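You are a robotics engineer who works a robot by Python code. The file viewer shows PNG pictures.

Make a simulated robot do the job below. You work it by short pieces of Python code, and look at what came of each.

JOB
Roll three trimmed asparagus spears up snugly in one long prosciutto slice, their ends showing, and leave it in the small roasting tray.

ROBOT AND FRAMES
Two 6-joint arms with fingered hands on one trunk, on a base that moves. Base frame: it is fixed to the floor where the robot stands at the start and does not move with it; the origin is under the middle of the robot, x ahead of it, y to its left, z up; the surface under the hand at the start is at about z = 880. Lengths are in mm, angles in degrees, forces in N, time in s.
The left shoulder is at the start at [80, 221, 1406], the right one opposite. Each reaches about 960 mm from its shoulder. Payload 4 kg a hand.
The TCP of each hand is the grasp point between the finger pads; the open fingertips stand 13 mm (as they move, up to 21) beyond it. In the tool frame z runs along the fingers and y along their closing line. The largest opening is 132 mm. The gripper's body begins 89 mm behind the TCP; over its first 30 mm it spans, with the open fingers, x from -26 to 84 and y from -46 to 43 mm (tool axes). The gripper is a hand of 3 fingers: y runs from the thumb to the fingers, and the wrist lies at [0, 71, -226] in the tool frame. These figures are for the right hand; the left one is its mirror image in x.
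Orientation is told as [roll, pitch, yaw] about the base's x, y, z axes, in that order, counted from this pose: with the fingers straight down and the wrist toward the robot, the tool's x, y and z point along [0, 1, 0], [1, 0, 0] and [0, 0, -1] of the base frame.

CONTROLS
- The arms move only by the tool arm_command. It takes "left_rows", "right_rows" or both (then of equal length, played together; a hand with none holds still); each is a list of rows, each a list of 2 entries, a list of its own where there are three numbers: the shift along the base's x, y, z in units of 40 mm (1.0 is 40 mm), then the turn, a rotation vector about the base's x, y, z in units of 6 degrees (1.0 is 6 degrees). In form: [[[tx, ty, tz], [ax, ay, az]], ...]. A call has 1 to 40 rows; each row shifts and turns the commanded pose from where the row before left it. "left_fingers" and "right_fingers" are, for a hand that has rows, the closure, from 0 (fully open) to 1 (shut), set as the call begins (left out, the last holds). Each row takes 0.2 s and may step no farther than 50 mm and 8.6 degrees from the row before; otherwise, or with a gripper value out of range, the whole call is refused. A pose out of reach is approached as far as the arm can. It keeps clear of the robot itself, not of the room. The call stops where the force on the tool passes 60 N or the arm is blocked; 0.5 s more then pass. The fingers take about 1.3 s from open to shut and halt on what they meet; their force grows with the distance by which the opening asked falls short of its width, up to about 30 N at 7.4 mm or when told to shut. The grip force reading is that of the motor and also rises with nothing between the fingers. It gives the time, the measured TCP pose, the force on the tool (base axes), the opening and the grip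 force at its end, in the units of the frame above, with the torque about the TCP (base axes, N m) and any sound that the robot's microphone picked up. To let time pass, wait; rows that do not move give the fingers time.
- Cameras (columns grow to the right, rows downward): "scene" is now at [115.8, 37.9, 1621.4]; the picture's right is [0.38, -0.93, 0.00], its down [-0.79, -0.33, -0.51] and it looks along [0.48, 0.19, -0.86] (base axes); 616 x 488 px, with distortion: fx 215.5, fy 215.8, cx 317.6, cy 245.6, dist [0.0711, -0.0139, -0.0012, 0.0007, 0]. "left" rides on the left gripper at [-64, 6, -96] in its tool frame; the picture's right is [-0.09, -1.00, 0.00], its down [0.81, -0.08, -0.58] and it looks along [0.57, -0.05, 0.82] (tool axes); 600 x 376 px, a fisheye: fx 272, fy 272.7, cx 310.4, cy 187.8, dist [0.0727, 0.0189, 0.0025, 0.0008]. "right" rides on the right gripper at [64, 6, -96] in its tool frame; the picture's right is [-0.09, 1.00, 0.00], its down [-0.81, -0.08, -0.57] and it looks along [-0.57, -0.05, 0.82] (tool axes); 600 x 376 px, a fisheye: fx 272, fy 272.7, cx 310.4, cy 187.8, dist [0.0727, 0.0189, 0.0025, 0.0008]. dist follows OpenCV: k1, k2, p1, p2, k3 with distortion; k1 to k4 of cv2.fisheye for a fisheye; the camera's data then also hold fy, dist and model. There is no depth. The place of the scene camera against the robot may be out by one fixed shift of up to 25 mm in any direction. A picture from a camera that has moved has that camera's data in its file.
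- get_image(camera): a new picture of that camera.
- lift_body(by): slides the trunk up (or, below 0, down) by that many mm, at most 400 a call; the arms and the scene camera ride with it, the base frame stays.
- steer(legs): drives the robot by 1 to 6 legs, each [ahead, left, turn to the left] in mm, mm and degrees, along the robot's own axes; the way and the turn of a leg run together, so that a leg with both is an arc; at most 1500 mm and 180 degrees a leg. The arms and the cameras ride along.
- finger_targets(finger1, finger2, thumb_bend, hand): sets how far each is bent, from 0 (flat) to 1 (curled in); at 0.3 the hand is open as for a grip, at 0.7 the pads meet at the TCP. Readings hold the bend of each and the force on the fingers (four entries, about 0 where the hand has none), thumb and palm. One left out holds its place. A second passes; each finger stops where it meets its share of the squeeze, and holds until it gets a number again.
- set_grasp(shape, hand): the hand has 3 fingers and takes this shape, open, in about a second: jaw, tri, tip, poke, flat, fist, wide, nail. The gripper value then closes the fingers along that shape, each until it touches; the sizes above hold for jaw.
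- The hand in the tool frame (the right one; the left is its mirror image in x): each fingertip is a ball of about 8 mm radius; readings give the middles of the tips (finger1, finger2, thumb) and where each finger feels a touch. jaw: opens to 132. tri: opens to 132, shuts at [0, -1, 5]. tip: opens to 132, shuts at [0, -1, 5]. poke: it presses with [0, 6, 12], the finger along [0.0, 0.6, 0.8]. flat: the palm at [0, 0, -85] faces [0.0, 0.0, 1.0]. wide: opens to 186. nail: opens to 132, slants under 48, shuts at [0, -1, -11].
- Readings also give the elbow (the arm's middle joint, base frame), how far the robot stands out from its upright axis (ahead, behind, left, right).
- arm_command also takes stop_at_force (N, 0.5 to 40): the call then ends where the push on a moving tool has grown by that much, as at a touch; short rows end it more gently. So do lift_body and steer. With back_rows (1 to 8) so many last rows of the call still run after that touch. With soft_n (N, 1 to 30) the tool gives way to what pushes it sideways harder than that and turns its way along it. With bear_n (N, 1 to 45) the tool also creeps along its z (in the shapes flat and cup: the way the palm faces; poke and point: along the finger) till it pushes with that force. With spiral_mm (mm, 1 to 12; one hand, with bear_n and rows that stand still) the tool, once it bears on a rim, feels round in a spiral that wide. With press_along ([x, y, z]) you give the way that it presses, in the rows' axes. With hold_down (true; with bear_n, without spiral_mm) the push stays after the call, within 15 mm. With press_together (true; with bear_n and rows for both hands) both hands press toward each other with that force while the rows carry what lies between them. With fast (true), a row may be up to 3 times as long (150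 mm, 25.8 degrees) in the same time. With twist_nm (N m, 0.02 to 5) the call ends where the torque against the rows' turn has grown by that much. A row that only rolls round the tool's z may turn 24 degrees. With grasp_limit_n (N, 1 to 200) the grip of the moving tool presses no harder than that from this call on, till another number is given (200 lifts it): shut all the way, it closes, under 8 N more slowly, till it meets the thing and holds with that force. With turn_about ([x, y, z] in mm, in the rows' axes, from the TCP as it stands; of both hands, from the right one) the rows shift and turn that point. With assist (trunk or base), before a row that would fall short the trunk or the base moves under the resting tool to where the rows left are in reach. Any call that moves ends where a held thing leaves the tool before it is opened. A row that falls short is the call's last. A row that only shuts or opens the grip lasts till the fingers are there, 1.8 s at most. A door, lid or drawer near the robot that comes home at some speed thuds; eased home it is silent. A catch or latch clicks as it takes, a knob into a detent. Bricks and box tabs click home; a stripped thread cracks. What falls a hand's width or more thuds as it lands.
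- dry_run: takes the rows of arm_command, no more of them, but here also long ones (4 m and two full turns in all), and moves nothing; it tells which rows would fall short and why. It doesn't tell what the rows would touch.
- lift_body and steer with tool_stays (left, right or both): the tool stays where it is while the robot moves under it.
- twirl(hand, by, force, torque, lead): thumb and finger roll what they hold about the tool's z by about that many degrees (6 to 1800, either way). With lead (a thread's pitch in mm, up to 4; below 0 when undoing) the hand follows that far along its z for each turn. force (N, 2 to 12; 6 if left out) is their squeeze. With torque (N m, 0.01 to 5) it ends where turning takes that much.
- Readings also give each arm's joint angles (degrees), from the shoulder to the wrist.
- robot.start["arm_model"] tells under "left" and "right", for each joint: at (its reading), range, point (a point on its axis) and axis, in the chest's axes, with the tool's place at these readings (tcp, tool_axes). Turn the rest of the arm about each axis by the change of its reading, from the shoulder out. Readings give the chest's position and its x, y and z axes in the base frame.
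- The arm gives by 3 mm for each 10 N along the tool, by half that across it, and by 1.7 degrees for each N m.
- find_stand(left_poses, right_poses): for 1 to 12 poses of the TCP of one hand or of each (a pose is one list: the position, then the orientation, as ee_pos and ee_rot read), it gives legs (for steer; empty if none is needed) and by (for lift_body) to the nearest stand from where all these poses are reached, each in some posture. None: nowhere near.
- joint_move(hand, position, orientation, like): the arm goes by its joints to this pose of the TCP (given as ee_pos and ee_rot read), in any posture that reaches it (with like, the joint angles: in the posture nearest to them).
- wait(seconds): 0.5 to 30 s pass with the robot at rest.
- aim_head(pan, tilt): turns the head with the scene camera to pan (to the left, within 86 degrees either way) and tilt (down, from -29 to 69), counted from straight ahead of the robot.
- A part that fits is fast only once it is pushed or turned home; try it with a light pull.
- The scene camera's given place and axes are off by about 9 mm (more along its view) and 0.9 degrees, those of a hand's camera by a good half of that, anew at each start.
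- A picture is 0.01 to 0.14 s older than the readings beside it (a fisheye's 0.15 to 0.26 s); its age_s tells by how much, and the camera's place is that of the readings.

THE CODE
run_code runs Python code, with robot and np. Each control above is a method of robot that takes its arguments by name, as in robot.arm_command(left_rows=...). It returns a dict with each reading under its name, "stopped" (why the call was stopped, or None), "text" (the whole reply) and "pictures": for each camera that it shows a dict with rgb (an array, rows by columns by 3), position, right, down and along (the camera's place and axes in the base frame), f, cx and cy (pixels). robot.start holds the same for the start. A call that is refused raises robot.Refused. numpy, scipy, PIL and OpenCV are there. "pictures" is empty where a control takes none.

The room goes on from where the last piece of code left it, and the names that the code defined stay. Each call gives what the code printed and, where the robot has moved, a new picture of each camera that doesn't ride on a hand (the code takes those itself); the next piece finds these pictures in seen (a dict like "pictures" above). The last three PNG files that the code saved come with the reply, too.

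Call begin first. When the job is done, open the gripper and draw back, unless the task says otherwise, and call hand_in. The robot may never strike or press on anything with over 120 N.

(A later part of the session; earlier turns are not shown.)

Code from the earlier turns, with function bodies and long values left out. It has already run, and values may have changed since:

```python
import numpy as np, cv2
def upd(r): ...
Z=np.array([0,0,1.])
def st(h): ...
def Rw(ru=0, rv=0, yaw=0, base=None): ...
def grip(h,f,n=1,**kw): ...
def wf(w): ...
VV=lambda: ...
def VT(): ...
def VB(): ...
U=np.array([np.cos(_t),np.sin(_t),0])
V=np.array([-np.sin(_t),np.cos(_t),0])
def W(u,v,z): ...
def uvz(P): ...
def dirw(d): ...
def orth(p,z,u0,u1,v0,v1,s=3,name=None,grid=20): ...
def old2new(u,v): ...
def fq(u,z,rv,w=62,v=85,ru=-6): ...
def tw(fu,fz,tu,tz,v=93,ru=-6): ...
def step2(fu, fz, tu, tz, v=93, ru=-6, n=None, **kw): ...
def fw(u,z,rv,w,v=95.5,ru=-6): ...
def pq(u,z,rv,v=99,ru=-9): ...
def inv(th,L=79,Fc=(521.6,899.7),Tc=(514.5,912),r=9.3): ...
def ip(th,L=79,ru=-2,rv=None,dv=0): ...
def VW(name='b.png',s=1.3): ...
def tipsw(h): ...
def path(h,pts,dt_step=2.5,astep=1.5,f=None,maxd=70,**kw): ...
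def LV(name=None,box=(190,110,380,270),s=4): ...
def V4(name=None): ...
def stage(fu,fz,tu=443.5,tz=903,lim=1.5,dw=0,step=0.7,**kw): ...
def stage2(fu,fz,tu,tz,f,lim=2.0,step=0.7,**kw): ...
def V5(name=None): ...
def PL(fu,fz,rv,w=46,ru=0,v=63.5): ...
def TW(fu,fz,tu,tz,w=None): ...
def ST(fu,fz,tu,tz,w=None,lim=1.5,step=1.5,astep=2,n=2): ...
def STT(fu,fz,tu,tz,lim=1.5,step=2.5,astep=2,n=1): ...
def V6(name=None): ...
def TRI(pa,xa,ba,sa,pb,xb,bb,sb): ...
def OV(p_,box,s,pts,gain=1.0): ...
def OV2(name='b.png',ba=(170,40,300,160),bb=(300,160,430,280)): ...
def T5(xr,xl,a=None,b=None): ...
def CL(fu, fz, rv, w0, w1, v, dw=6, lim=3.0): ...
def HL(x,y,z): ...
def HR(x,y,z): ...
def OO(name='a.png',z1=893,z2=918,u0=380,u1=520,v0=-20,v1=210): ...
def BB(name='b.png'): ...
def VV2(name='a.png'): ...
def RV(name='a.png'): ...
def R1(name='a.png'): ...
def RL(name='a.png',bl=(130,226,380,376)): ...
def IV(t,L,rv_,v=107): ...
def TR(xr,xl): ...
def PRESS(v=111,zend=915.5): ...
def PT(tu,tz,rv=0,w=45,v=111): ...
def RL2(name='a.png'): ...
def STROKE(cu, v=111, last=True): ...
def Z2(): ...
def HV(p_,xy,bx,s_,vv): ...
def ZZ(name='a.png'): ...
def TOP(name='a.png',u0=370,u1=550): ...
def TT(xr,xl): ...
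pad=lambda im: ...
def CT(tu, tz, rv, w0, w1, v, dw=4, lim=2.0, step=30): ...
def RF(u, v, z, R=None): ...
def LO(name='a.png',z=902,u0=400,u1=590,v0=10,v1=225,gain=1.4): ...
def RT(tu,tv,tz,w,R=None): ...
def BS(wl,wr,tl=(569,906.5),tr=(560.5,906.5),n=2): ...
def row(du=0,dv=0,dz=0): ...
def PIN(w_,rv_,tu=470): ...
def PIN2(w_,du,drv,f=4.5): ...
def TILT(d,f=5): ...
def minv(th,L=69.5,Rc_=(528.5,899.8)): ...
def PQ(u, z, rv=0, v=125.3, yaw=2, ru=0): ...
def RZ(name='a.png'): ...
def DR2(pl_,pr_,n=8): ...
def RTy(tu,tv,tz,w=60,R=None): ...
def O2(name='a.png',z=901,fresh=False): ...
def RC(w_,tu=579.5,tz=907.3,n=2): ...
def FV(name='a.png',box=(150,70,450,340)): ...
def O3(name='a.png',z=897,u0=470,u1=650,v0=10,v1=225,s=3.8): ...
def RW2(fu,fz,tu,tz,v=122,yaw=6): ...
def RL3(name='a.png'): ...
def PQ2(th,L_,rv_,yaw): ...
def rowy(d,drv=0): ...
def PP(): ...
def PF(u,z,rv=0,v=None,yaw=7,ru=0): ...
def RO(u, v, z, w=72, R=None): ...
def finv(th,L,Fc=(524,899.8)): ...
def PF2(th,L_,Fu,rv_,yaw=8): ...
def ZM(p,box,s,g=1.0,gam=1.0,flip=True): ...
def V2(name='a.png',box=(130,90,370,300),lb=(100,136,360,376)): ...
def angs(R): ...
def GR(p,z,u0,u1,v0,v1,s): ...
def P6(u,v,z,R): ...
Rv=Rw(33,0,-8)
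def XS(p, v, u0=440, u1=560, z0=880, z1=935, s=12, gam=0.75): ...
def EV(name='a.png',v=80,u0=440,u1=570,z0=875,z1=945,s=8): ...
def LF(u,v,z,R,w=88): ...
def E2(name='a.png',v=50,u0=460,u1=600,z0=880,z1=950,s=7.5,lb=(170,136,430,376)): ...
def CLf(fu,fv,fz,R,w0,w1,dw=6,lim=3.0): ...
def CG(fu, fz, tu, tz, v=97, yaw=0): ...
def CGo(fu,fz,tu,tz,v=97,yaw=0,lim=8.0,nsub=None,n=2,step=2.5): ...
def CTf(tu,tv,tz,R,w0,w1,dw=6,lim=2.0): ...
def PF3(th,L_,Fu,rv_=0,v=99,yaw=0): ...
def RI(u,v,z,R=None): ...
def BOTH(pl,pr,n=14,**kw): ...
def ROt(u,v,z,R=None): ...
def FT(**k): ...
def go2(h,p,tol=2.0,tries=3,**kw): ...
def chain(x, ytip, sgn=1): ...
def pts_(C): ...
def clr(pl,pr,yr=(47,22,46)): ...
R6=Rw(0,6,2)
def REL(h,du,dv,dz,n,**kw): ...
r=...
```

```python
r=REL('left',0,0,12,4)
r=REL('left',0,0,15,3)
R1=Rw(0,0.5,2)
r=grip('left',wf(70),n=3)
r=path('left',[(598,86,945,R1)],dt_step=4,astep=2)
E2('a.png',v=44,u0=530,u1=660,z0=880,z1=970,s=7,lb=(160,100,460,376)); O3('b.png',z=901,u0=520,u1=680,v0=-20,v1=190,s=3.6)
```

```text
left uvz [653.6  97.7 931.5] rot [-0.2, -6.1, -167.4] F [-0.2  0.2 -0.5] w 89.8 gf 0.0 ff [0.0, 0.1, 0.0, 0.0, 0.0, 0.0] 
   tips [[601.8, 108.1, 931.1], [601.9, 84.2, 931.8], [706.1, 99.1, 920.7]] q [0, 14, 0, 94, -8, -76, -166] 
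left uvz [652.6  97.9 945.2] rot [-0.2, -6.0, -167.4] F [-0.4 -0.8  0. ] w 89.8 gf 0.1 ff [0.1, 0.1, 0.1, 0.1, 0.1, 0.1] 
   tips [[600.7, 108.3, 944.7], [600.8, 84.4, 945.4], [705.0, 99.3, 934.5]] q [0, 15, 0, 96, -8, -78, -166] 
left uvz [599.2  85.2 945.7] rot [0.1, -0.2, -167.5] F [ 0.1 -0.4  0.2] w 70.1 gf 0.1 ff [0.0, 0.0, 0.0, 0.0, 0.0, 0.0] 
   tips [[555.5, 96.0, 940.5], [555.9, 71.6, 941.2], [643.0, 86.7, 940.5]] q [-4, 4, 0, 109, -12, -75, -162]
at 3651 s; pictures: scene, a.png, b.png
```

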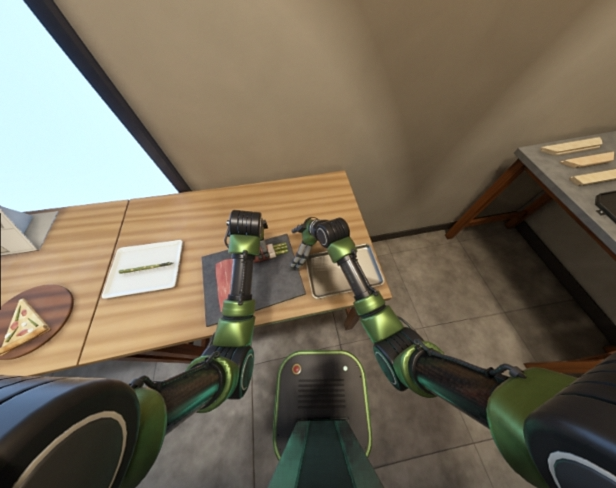

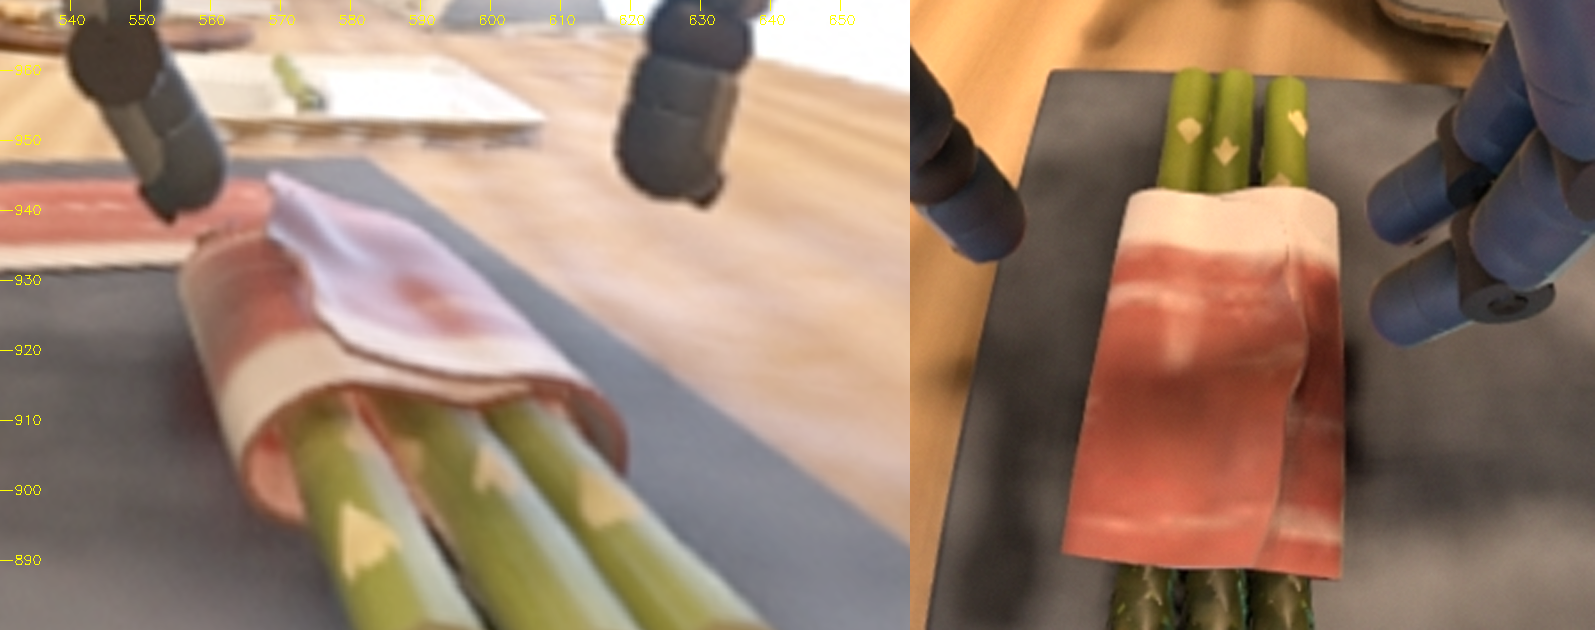

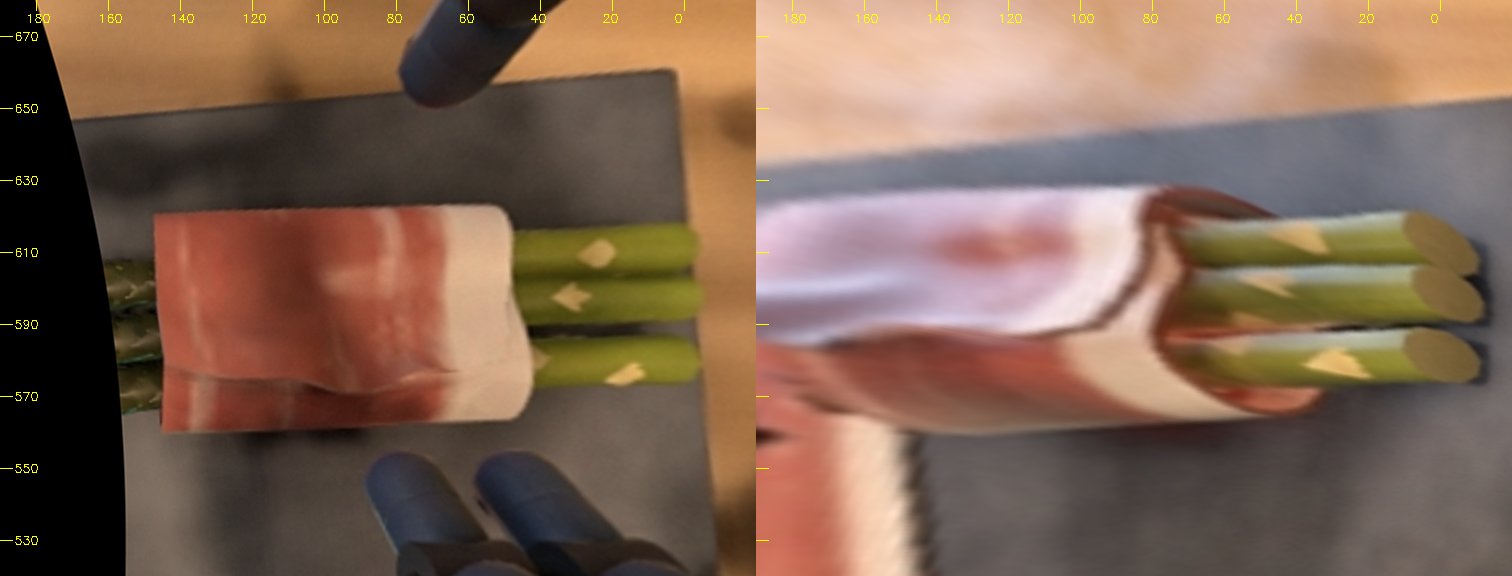

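```python
r=path('left',[(592,85,925,R1)],dt_step=3)
r=path('left',[(592,85,905.5,R1)],dt_step=1.5,stop_at_force=2.0); print(r['stopped'])
E2('a.png',v=44,u0=530,u1=660,z0=880,z1=970,s=7,lb=(160,100,460,376))
```

```text
left uvz [592.6  85.4 925.1] rot [0.1, -0.5, -167.4] F [-1.  -0.4 -0.7] w 70.1 gf 0.1 ff [0.0, 0.1, 0.0, 0.1, 0.0, 0.1] 
   tips [[548.8, 96.2, 920.2], [549.2, 71.8, 920.8], [636.3, 87.0, 919.7]] q [-4, 2, 0, 108, -12, -72, -161] 
left uvz [591.1  85.5 905.9] rot [0.1, -0.5, -167.9] F [0.6 0.2 0.9] w 70.1 gf 0.0 ff [0.1, 0.0, 0.1, 0.0, 1.1, 0.0] 
   tips [[547.4, 96.7, 901.0], [547.6, 72.2, 901.6], [634.8, 86.7, 900.5]] q [-4, 2, 0, 105, -12, -69, -161] 
None
at 3657 s; pictures: scene, a.png
```

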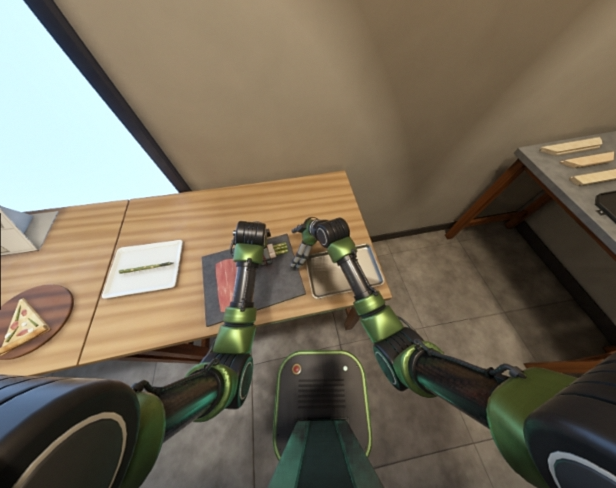

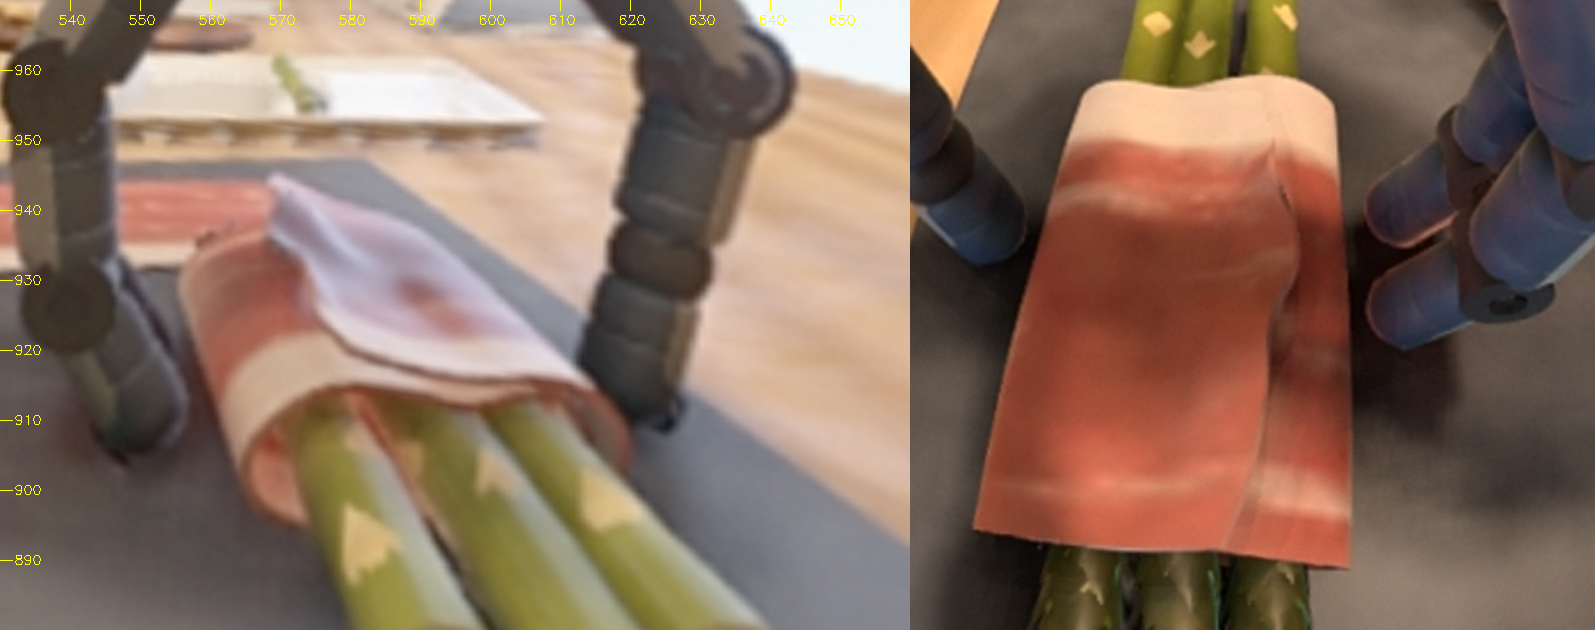

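```python
r=REL('left',0,0,1.0,1)
for w_ in (58,52,44):
    r=grip('left',wf(w_),n=3,grasp_limit_n=2); print(w_,r['left_width'],r['left_finger forces'],r['left_ft_force'])
st('left')
E2('a.png',v=44,u0=530,u1=660,z0=880,z1=970,s=7,lb=(160,100,460,376))
```

```text
left uvz [591.   85.5 905.7] rot [-0.3, -0.5, -167.9] F [-0.3 -0.8  0.2] w 70.0 gf 0.1 ff [0.0, 0.1, 0.0, 0.1, 0.5, 0.1] 
   tips [[546.3, 95.7, 900.5], [547.5, 72.3, 901.3], [634.6, 86.7, 902.1]] q [-4, 2, 0, 105, -13, -69, -161] 
58 57.4 [0.0, 0.0, 0.1, 0.0, 0.7, 0.0] [0.0, -0.5, -0.4]
52 50.4 [0.0, 0.1, 0.1, 0.0, 0.1, 0.0] [-1.4, 0.3, 0.1]
44 48.0 [0.0, 0.0, 0.0, 0.0, 0.0, 0.0] [-0.5, 0.1, 0.3]
left uvz [590.8  85.5 906. ] rot [-0.3, -0.4, -167.9] F [-0.5  0.2  0.3] w 48.0 gf 2.1 ff [0.0, 0.0, 0.0, 0.0, 0.0, 0.0] 
   tips [[558.1, 96.2, 901.3], [558.6, 72.6, 901.5], [622.9, 85.6, 901.4]] q [-4, 2, 0, 105, -13, -69, -161]
at 3661 s; pictures: scene, a.png
```

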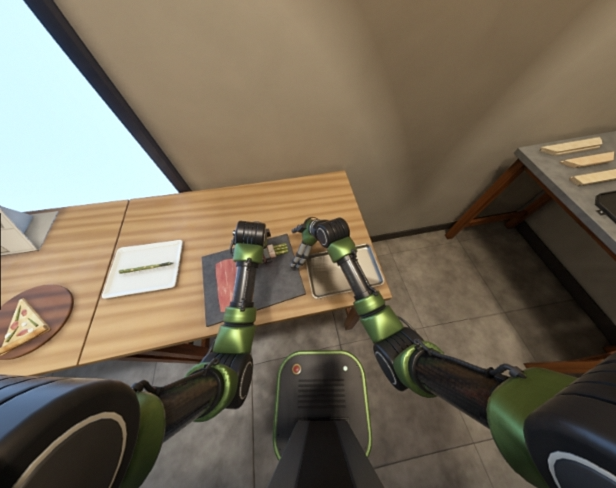

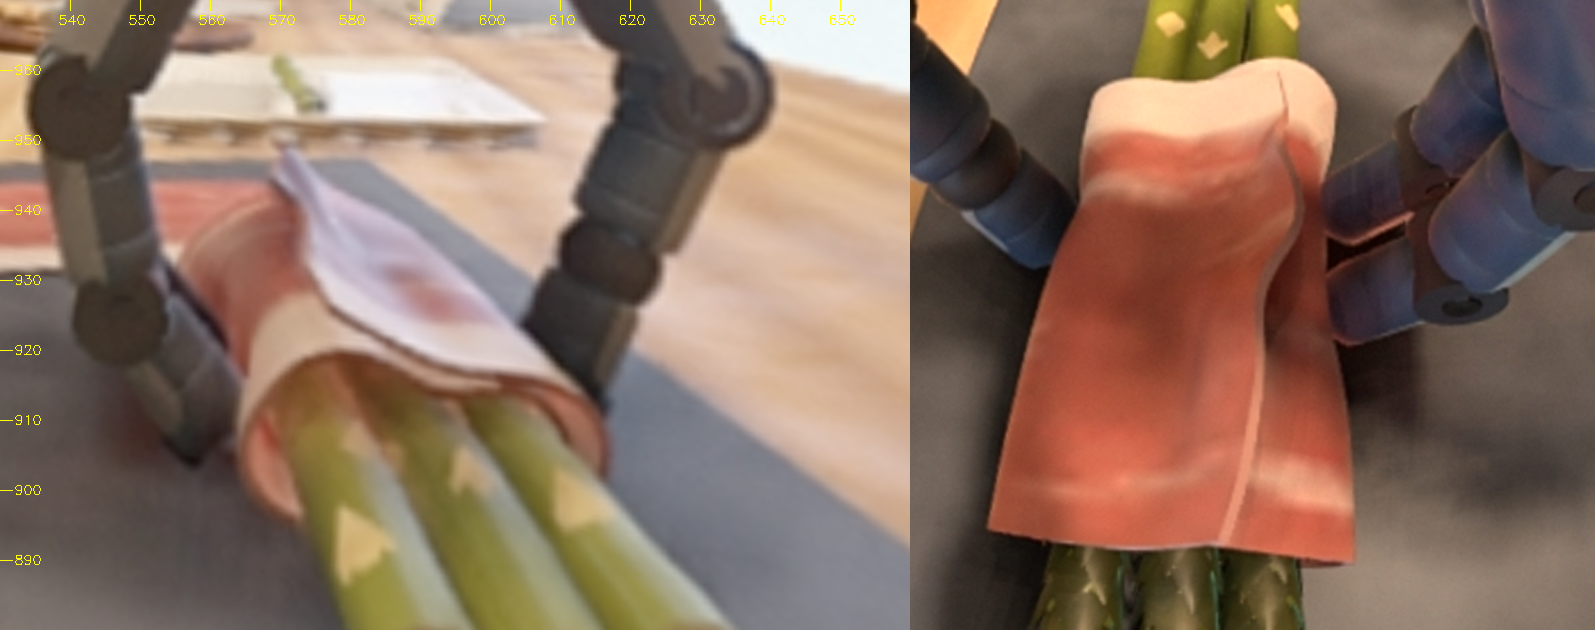

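```python
r=grip('left',wf(40),n=2,grasp_limit_n=3); print(r['left_width'])
r=REL('left',0,0,2.0,2)
r=REL('left',-90,-9,0,22)
r=REL('left',0,0,-1.5,2)
r=path('right',[(510,-38,938,Rv)],dt_step=5)
E2('a.png',v=35,u0=440,u1=570,z0=880,z1=970,s=7,lb=(160,100,460,376))
```

```text
46.4
left uvz [591.1  85.2 908.5] rot [-0.3, -0.4, -167.9] F [-0.3  0.4 -0.3] w 45.3 gf 3.2 ff [0.0, 0.1, 0.1, 0.0, 0.0, 0.0] 
   tips [[560.4, 96.5, 903.2], [560.4, 72.5, 904.1], [623.0, 86.4, 903.8]] q [-4, 2, 0, 106, -13, -70, -161] 
left uvz [504.6  77.1 909.7] rot [-0.3, -0.4, -167.9] F [-1.  -0.1 -0.8] w 45.3 gf 2.9 ff [0.0, 0.0, 0.0, 0.1, 0.1, 0.1] 
   tips [[473.9, 88.5, 904.4], [473.9, 64.5, 905.3], [536.4, 78.3, 905.0]] q [-11, -11, 0, 118, -17, -71, -155] 
left uvz [503.1  76.3 908. ] rot [-0.3, -0.4, -167.9] F [ 0.1 -0.5  1.7] w 45.3 gf 2.8 ff [0.0, 0.0, 0.0, 0.0, 0.0, 0.0] 
   tips [[472.5, 87.7, 902.7], [472.4, 63.7, 903.6], [535.0, 77.6, 903.3]] q [-10, -11, 0, 118, -17, -71, -155] 
right uvz [510.  -40.3 937.4] rot [-32.8, -0.1, -177.7] F [0.1 0.1 0.3] w 131.1 gf 0.1 ff [0.0, 0.0, 0.0, 0.0, 0.1, 0.0] 
   tips [[436.6, -37.4, 926.9], [439.1, -16.6, 939.7], [586.2, -49.1, 933.9]] q [-26, 0, 0, 106, 10, -57, -148]
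at 3672 s; pictures: scene, a.png
```

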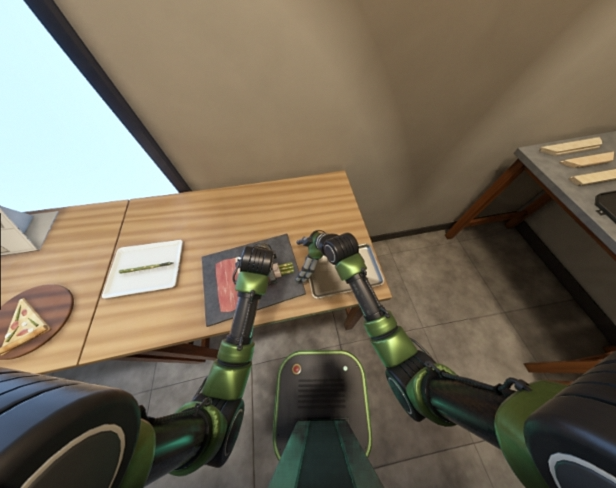

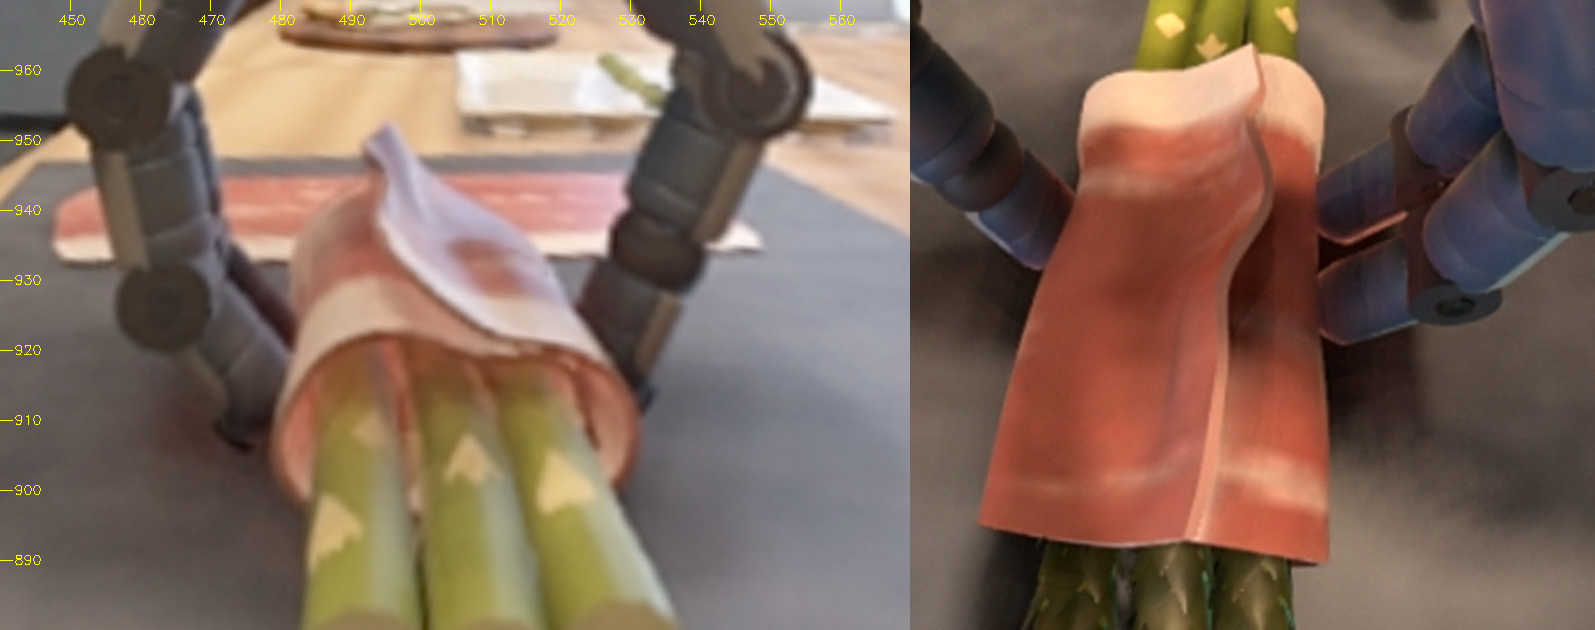

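```python
r=REL('left',0,0,-1.0,1)
for w_ in (52,60,70):
    r=grip('left',wf(w_),n=2); print(w_,r['left_width'],r['stopped'])
r=REL('left',0,0,36,8)
r=grip('left',wf(88),n=2)
E2('a.png',v=35,u0=440,u1=570,z0=880,z1=970,s=7,lb=(160,100,460,376)); O3('b.png',z=903,u0=430,u1=590,v0=-30,v1=180,s=3.6)
```

```text
left uvz [503.   76.5 907.8] rot [-0.3, -0.4, -167.9] F [-0.2 -0.5  1.2] w 45.4 gf 2.8 ff [0.0, 0.0, 0.1, 0.0, 0.0, 0.0] 
   tips [[472.4, 87.8, 902.5], [472.4, 63.8, 903.4], [534.9, 77.7, 903.1]] q [-10, -11, 0, 118, -17, -71, -155] 
52 52.5 None
60 60.1 None
70 69.7 None
left uvz [501.6  76.6 941.8] rot [-0.3, -0.4, -167.9] F [ 0.1 -0.7  0.9] w 69.7 gf 0.0 ff [0.0, 0.0, 0.1, 0.0, 0.0, 0.0] 
   tips [[457.8, 87.2, 937.7], [459.8, 64.2, 937.4], [545.5, 78.0, 938.2]] q [-11, -9, 0, 123, -16, -77, -157]
at 3680 s; pictures: scene, a.png, b.png
```

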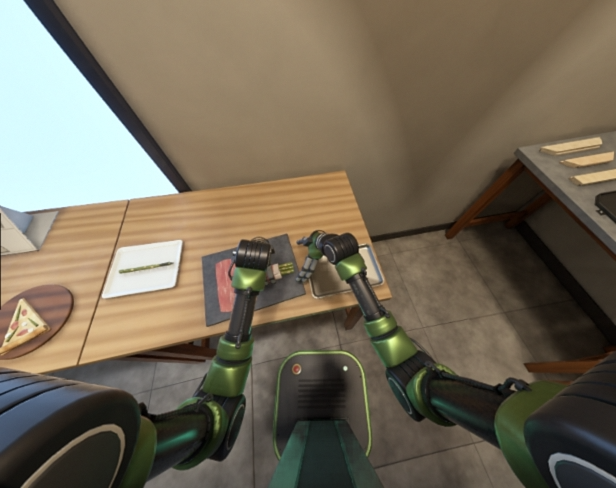

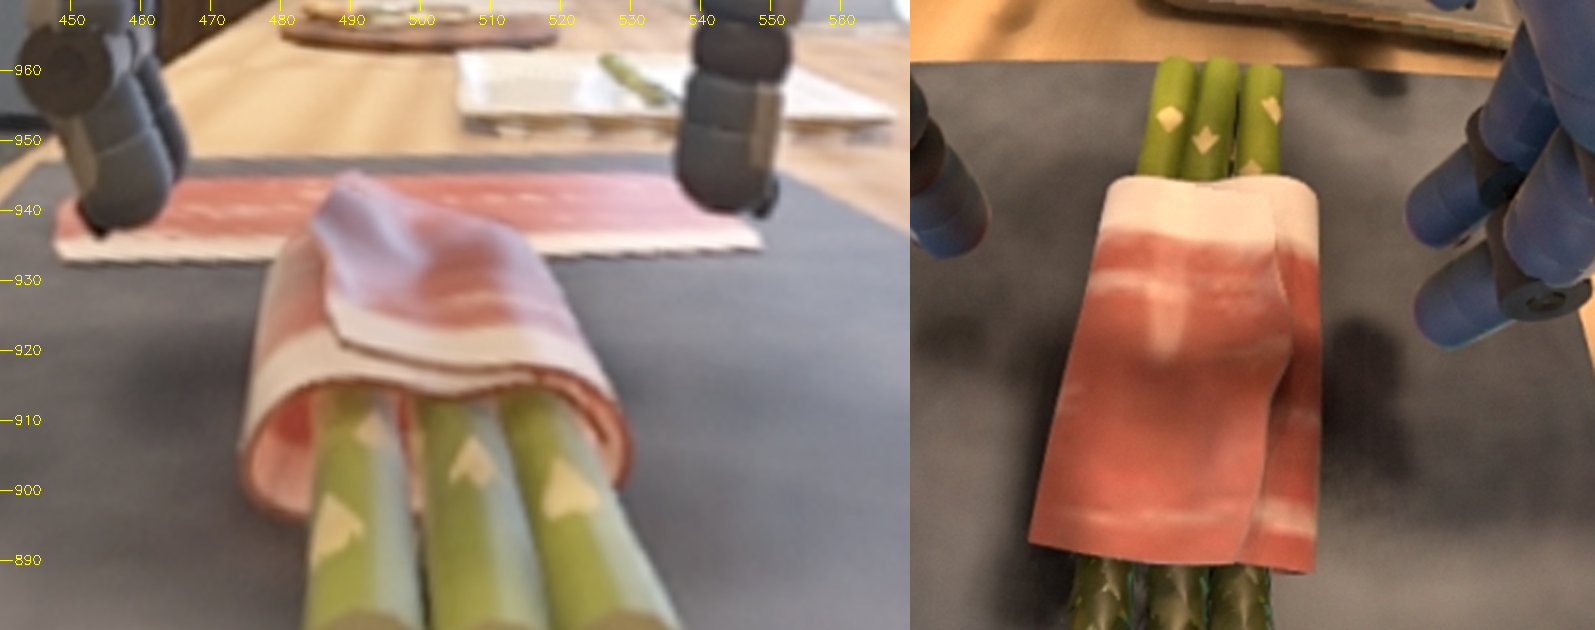

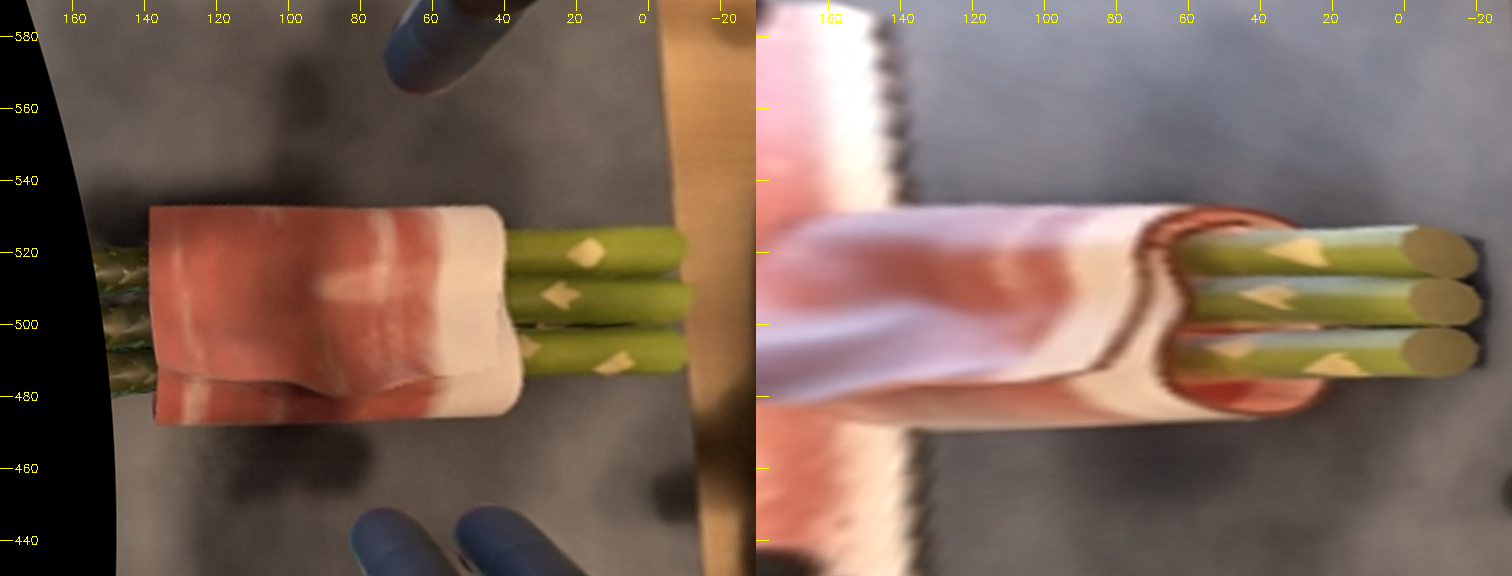

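```python
r=path('left',[LF(494,86,938,R6)],dt_step=4,astep=2)
r=path('left',[LF(494,86,919.5,R6)],dt_step=1.5,stop_at_force=2.5); print(r['stopped'])
if r['left_ft_force'][2]<1.5: r=REL('left',0,0,-1.0,1)
r=REL('left',14,0.4,0,7)
if r['left_ft_force'][2]<7: r=REL('left',14,0.4,0,7)
E2('a.png',v=35,u0=450,u1=580,z0=880,z1=970,s=7,lb=(200,100,500,376))
```

```text
left uvz [547.4  88.8 937.6] rot [0.2, -6.0, -167.6] F [ 0.6 -0.   0.9] w 87.7 gf 0.2 ff [0.0, 0.1, 0.0, 0.1, 0.0, 0.0] 
   tips [[495.4, 99.2, 938.2], [495.3, 74.6, 937.4], [599.5, 90.5, 927.2]] q [-4, 0, 0, 114, -11, -81, -162] 
left uvz [546.8  86.8 920.2] rot [0.2, -6.0, -167.6] F [ 0.5 -0.9  1.3] w 87.9 gf 0.1 ff [0.0, 0.0, 0.2, 0.0, 0.1, 0.0] 
   tips [[494.8, 97.2, 920.8], [494.6, 72.6, 920.0], [598.8, 88.5, 909.8]] q [-5, -1, 0, 112, -11, -78, -162] 
None
left uvz [546.6  86.7 919.9] rot [0.2, -6.0, -167.5] F [-0.1  0.6  0.5] w 87.9 gf 0.2 ff [0.0, 0.1, 0.1, 0.0, 0.0, 0.1] 
   tips [[494.6, 97.1, 920.5], [494.5, 72.4, 919.7], [598.7, 88.5, 909.5]] q [-5, -1, 0, 112, -11, -78, -162] 
left uvz [559.6  86.  918.7] rot [0.0, -6.2, -167.7] F [-0.4  0.6  2.9] w 88.2 gf 0.1 ff [0.0, 0.1, 0.0, 0.0, 0.0, 0.0] 
   tips [[506.9, 97.2, 918.1], [507.4, 72.0, 918.7], [611.7, 87.6, 908.1]] q [-4, 1, 0, 109, -10, -78, -162] 
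left uvz [573.1  86.7 919.3] rot [0.1, -6.3, -167.6] F [-0.7 -0.1  2.8] w 88.1 gf 0.0 ff [0.0, 0.1, 0.1, 0.0, 0.1, 0.0] 
   tips [[520.7, 97.1, 920.5], [520.9, 72.5, 919.4], [625.1, 88.4, 908.6]] q [-3, 3, 0, 107, -10, -77, -163]
at 3691 s; pictures: scene, a.png
```

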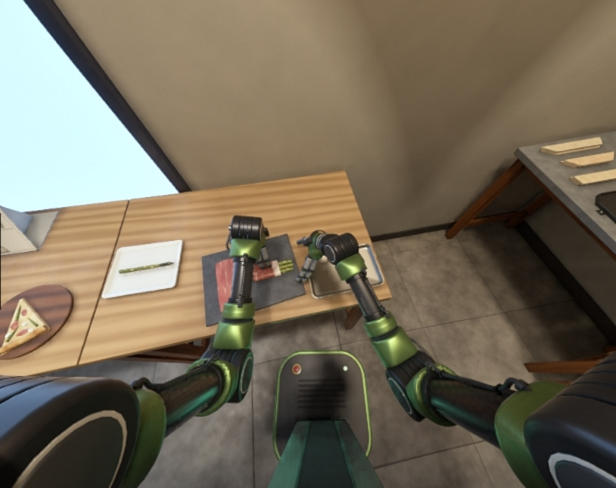

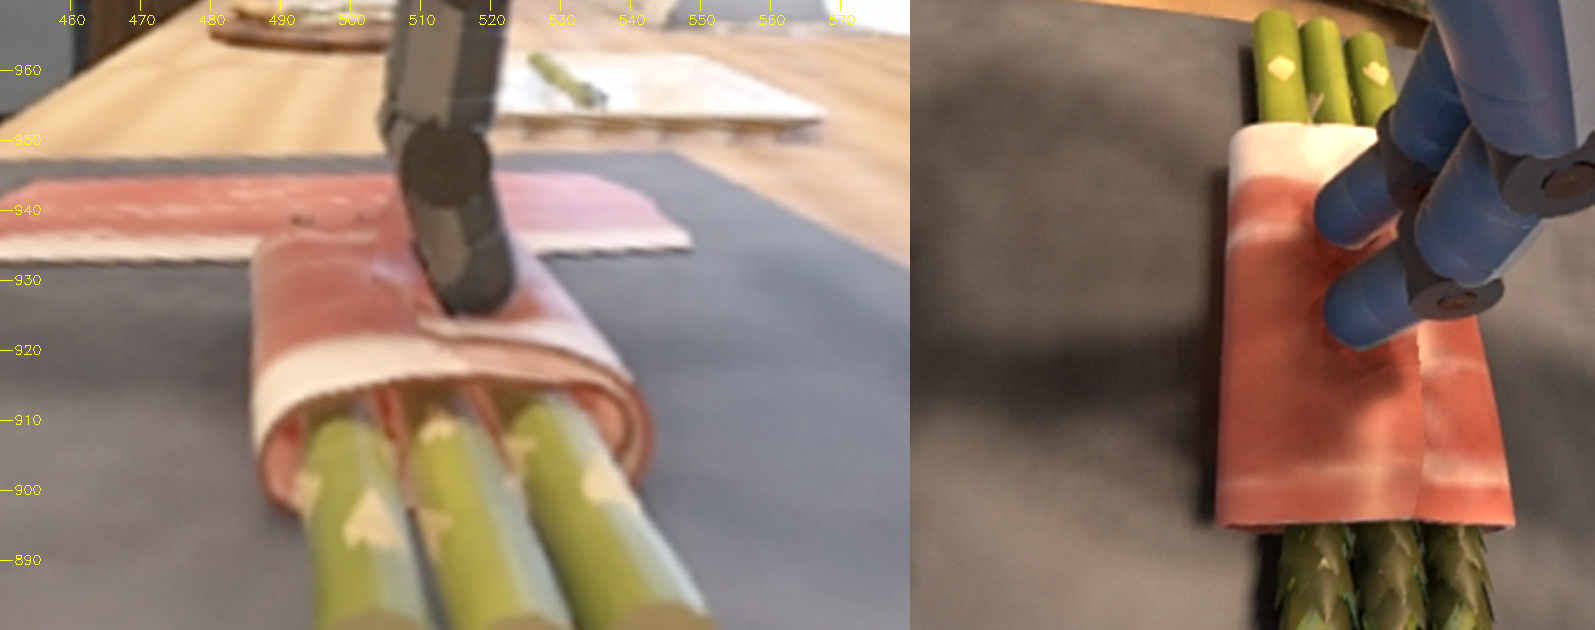

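```python
r=REL('left',0,0,8,4); r=REL('left',0,0,10,3)
r=path('left',[LF(484,87,938,R6)],dt_step=4)
E2('a.png',v=35,u0=450,u1=580,z0=880,z1=970,s=7,lb=(200,100,500,376)); O3('b.png',z=912,u0=440,u1=600,v0=-30,v1=180,s=3.6)
```

```text
left uvz [574.5  87.9 926.3] rot [0.1, -6.0, -167.5] F [ 0.7  0.3 -0.2] w 87.2 gf 0.0 ff [0.0, 0.1, 0.1, 0.0, 0.0, 0.0] 
   tips [[522.1, 98.3, 927.2], [522.4, 73.7, 926.1], [626.6, 89.7, 915.9]] q [-4, 3, 0, 108, -10, -78, -163] 
left uvz [574.6  87.6 936.3] rot [0.1, -5.9, -167.5] F [ 1.1 -0.2 -0.5] w 87.2 gf 0.0 ff [0.0, 0.0, 0.0, 0.0, 0.1, 0.0] 
   tips [[522.2, 98.0, 937.1], [522.4, 73.4, 936.0], [626.7, 89.4, 926.0]] q [-4, 3, 0, 109, -10, -80, -163] 
left uvz [535.1  88.7 937.9] rot [0.1, -6.0, -167.5] F [0.5 0.3 0.3] w 87.2 gf 0.2 ff [0.0, 0.0, 0.0, 0.0, 0.0, 0.0] 
   tips [[482.7, 99.1, 938.8], [483.0, 74.5, 937.7], [587.2, 90.5, 927.5]] q [-5, -2, 0, 116, -11, -81, -162]
at 3697 s; pictures: scene, a.png, b.png
```

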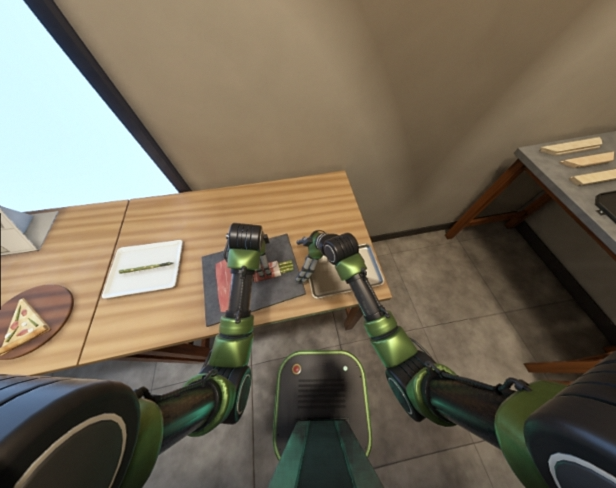

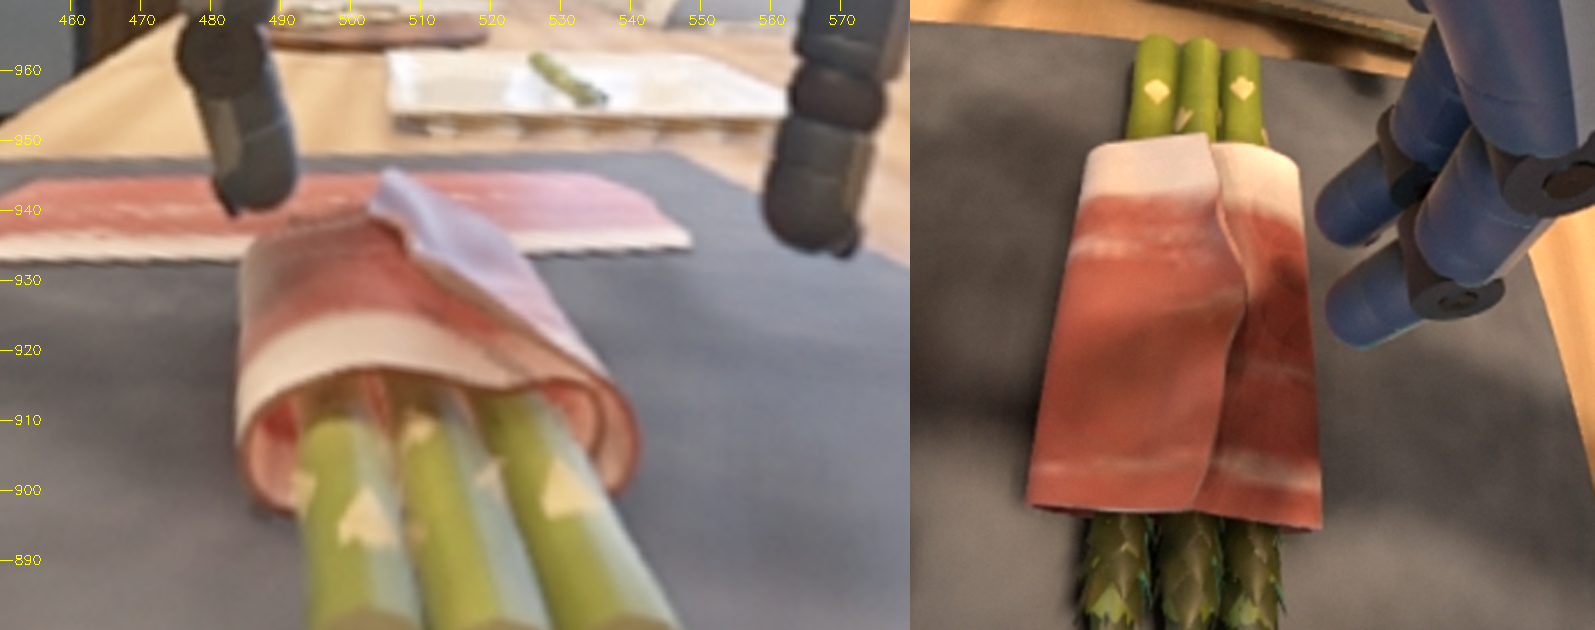

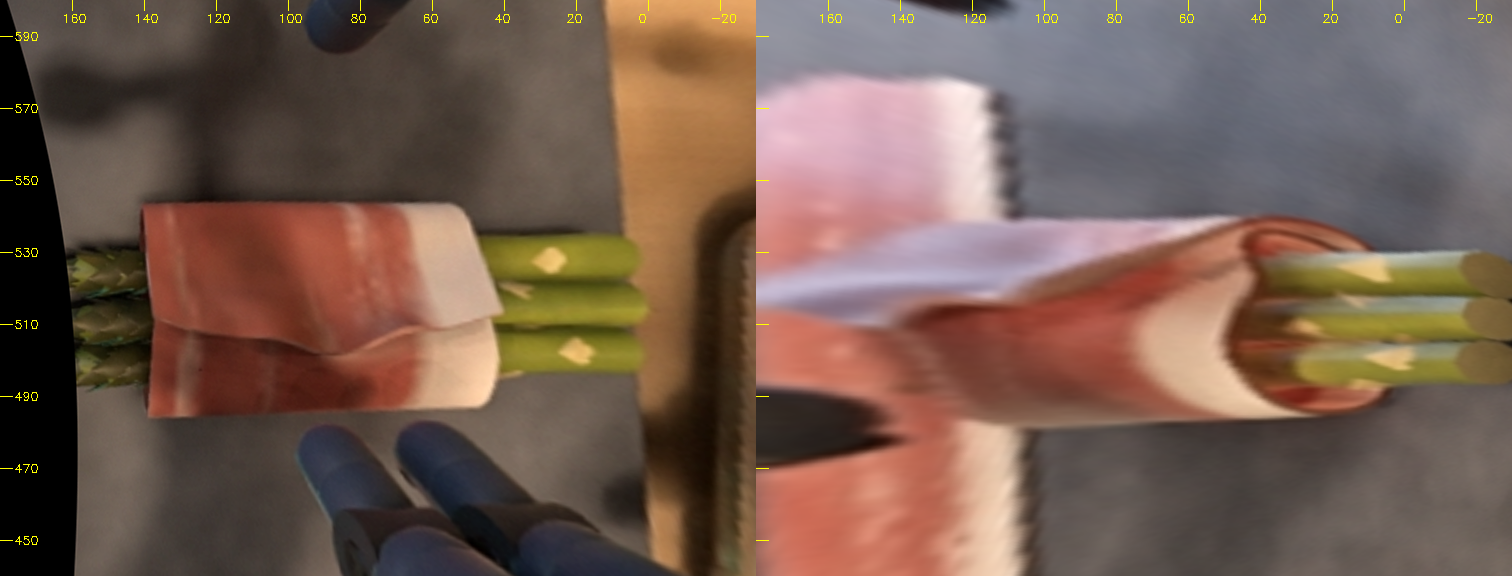

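```python
Rm=Rw(0,-10,2)
r=path('left',[LF(486,90,934,Rm)],dt_step=3,astep=3)
r=path('left',[LF(490,90,922.5,Rm)],dt_step=1.5,stop_at_force=2.0); print(r['stopped'])
r=REL('left',22,0.5,0,9)
E2('a.png',v=35,u0=460,u1=590,z0=880,z1=970,s=7,lb=(200,100,500,376))
```

```text
left uvz [536.1  92.2 947. ] rot [-0.2, 9.9, -167.5] F [ 0.2 -0.6  0.9] w 87.2 gf 0.1 ff [0.0, 0.0, 0.0, 0.0, 0.0, 0.0] 
   tips [[485.4, 102.7, 933.7], [486.0, 78.1, 932.4], [589.0, 94.1, 951.3]] q [-9, -11, 0, 122, -20, -65, -156] 
left uvz [542.1  90.2 936.7] rot [-0.2, 9.9, -167.6] F [-0.3  0.1  0. ] w 87.2 gf 0.1 ff [0.2, 0.1, 0.0, 0.0, 0.1, 0.1] 
   tips [[491.5, 100.7, 923.4], [492.0, 76.1, 922.1], [595.0, 91.9, 941.0]] q [-8, -11, 0, 120, -20, -63, -156] 
None
left uvz [563.8  91.  936.2] rot [-0.2, 9.9, -167.6] F [ 0.6  0.2 -0.6] w 87.2 gf 0.0 ff [0.0, 0.1, 0.1, 0.0, 0.0, 0.0] 
   tips [[513.2, 101.6, 922.9], [513.7, 77.0, 921.6], [616.7, 92.8, 940.5]] q [-7, -8, 0, 118, -19, -63, -157]
at 3703 s; pictures: scene, a.png
```

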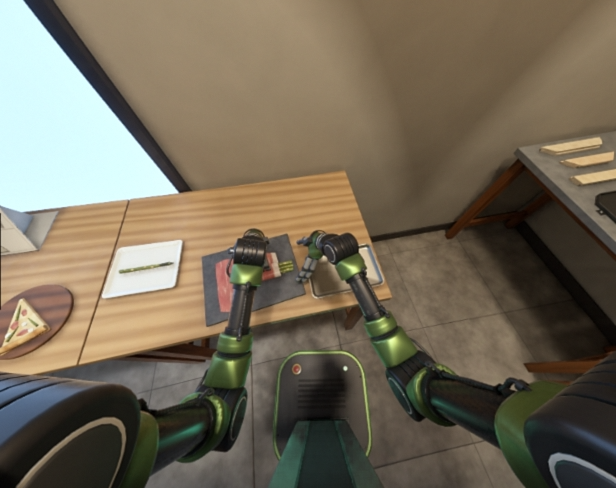

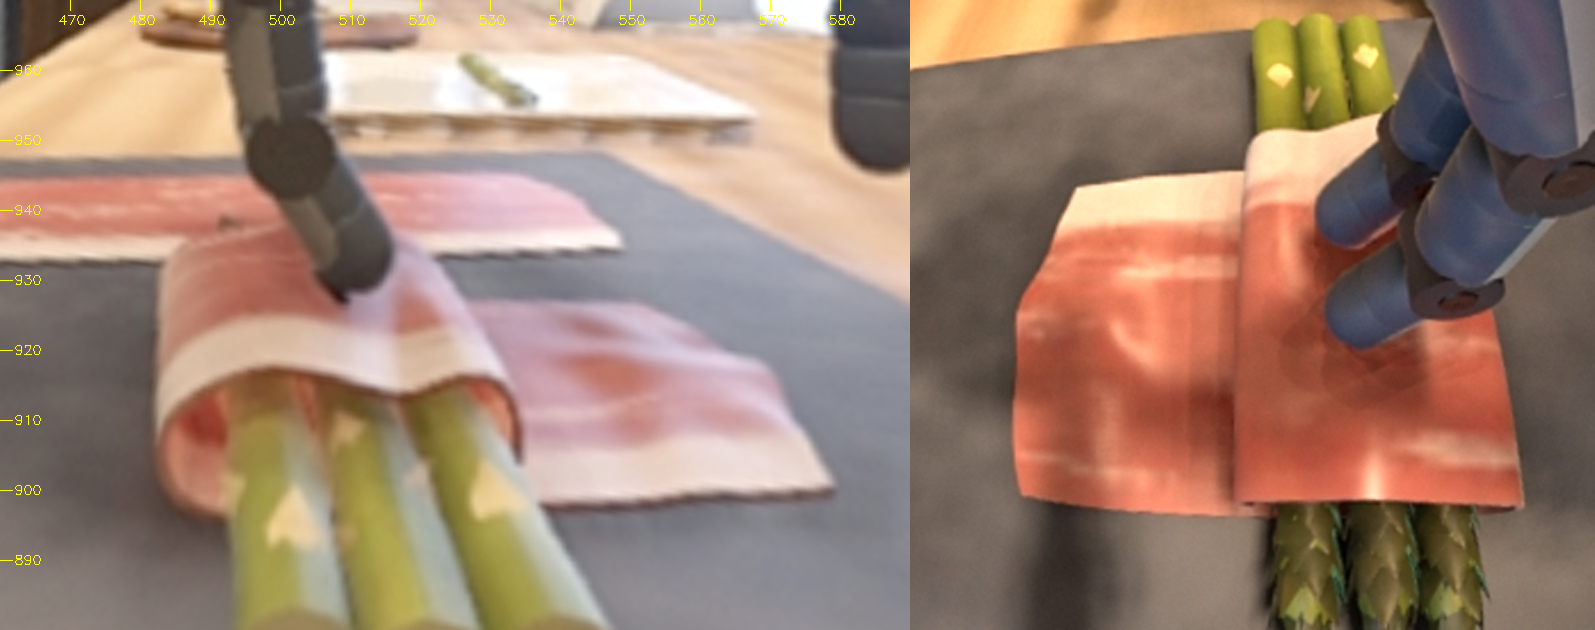

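```python
r=REL('left',0,0,20,5)
r=path('left',[(530,88,965,Rw(0,0,2))],dt_step=4,astep=3)
E2('a.png',v=35,u0=460,u1=590,z0=880,z1=970,s=7,lb=(180,100,480,376)); O3('b.png',z=895,u0=450,u1=610,v0=-30,v1=180,s=3.6)
```

```text
left uvz [562.8  91.9 957.8] rot [-0.2, 10.0, -167.6] F [-0.8 -0.8 -1.3] w 87.2 gf 0.0 ff [0.0, 0.1, 0.1, 0.0, 0.1, 0.0] 
   tips [[512.1, 102.5, 944.4], [512.7, 77.9, 943.1], [615.7, 93.7, 962.2]] q [-7, -7, 0, 120, -18, -66, -158] 
left uvz [532.   87.  963.7] rot [0.3, 0.3, -167.3] F [-0.6  0.8  0.7] w 87.2 gf 0.0 ff [0.1, 0.0, 0.0, 0.0, 0.0, 0.1] 
   tips [[479.8, 97.1, 958.9], [480.3, 72.5, 957.8], [584.9, 89.0, 959.1]] q [-7, -5, 0, 122, -14, -79, -160] 
at 3708 s; pictures: scene, a.png, b.png
```

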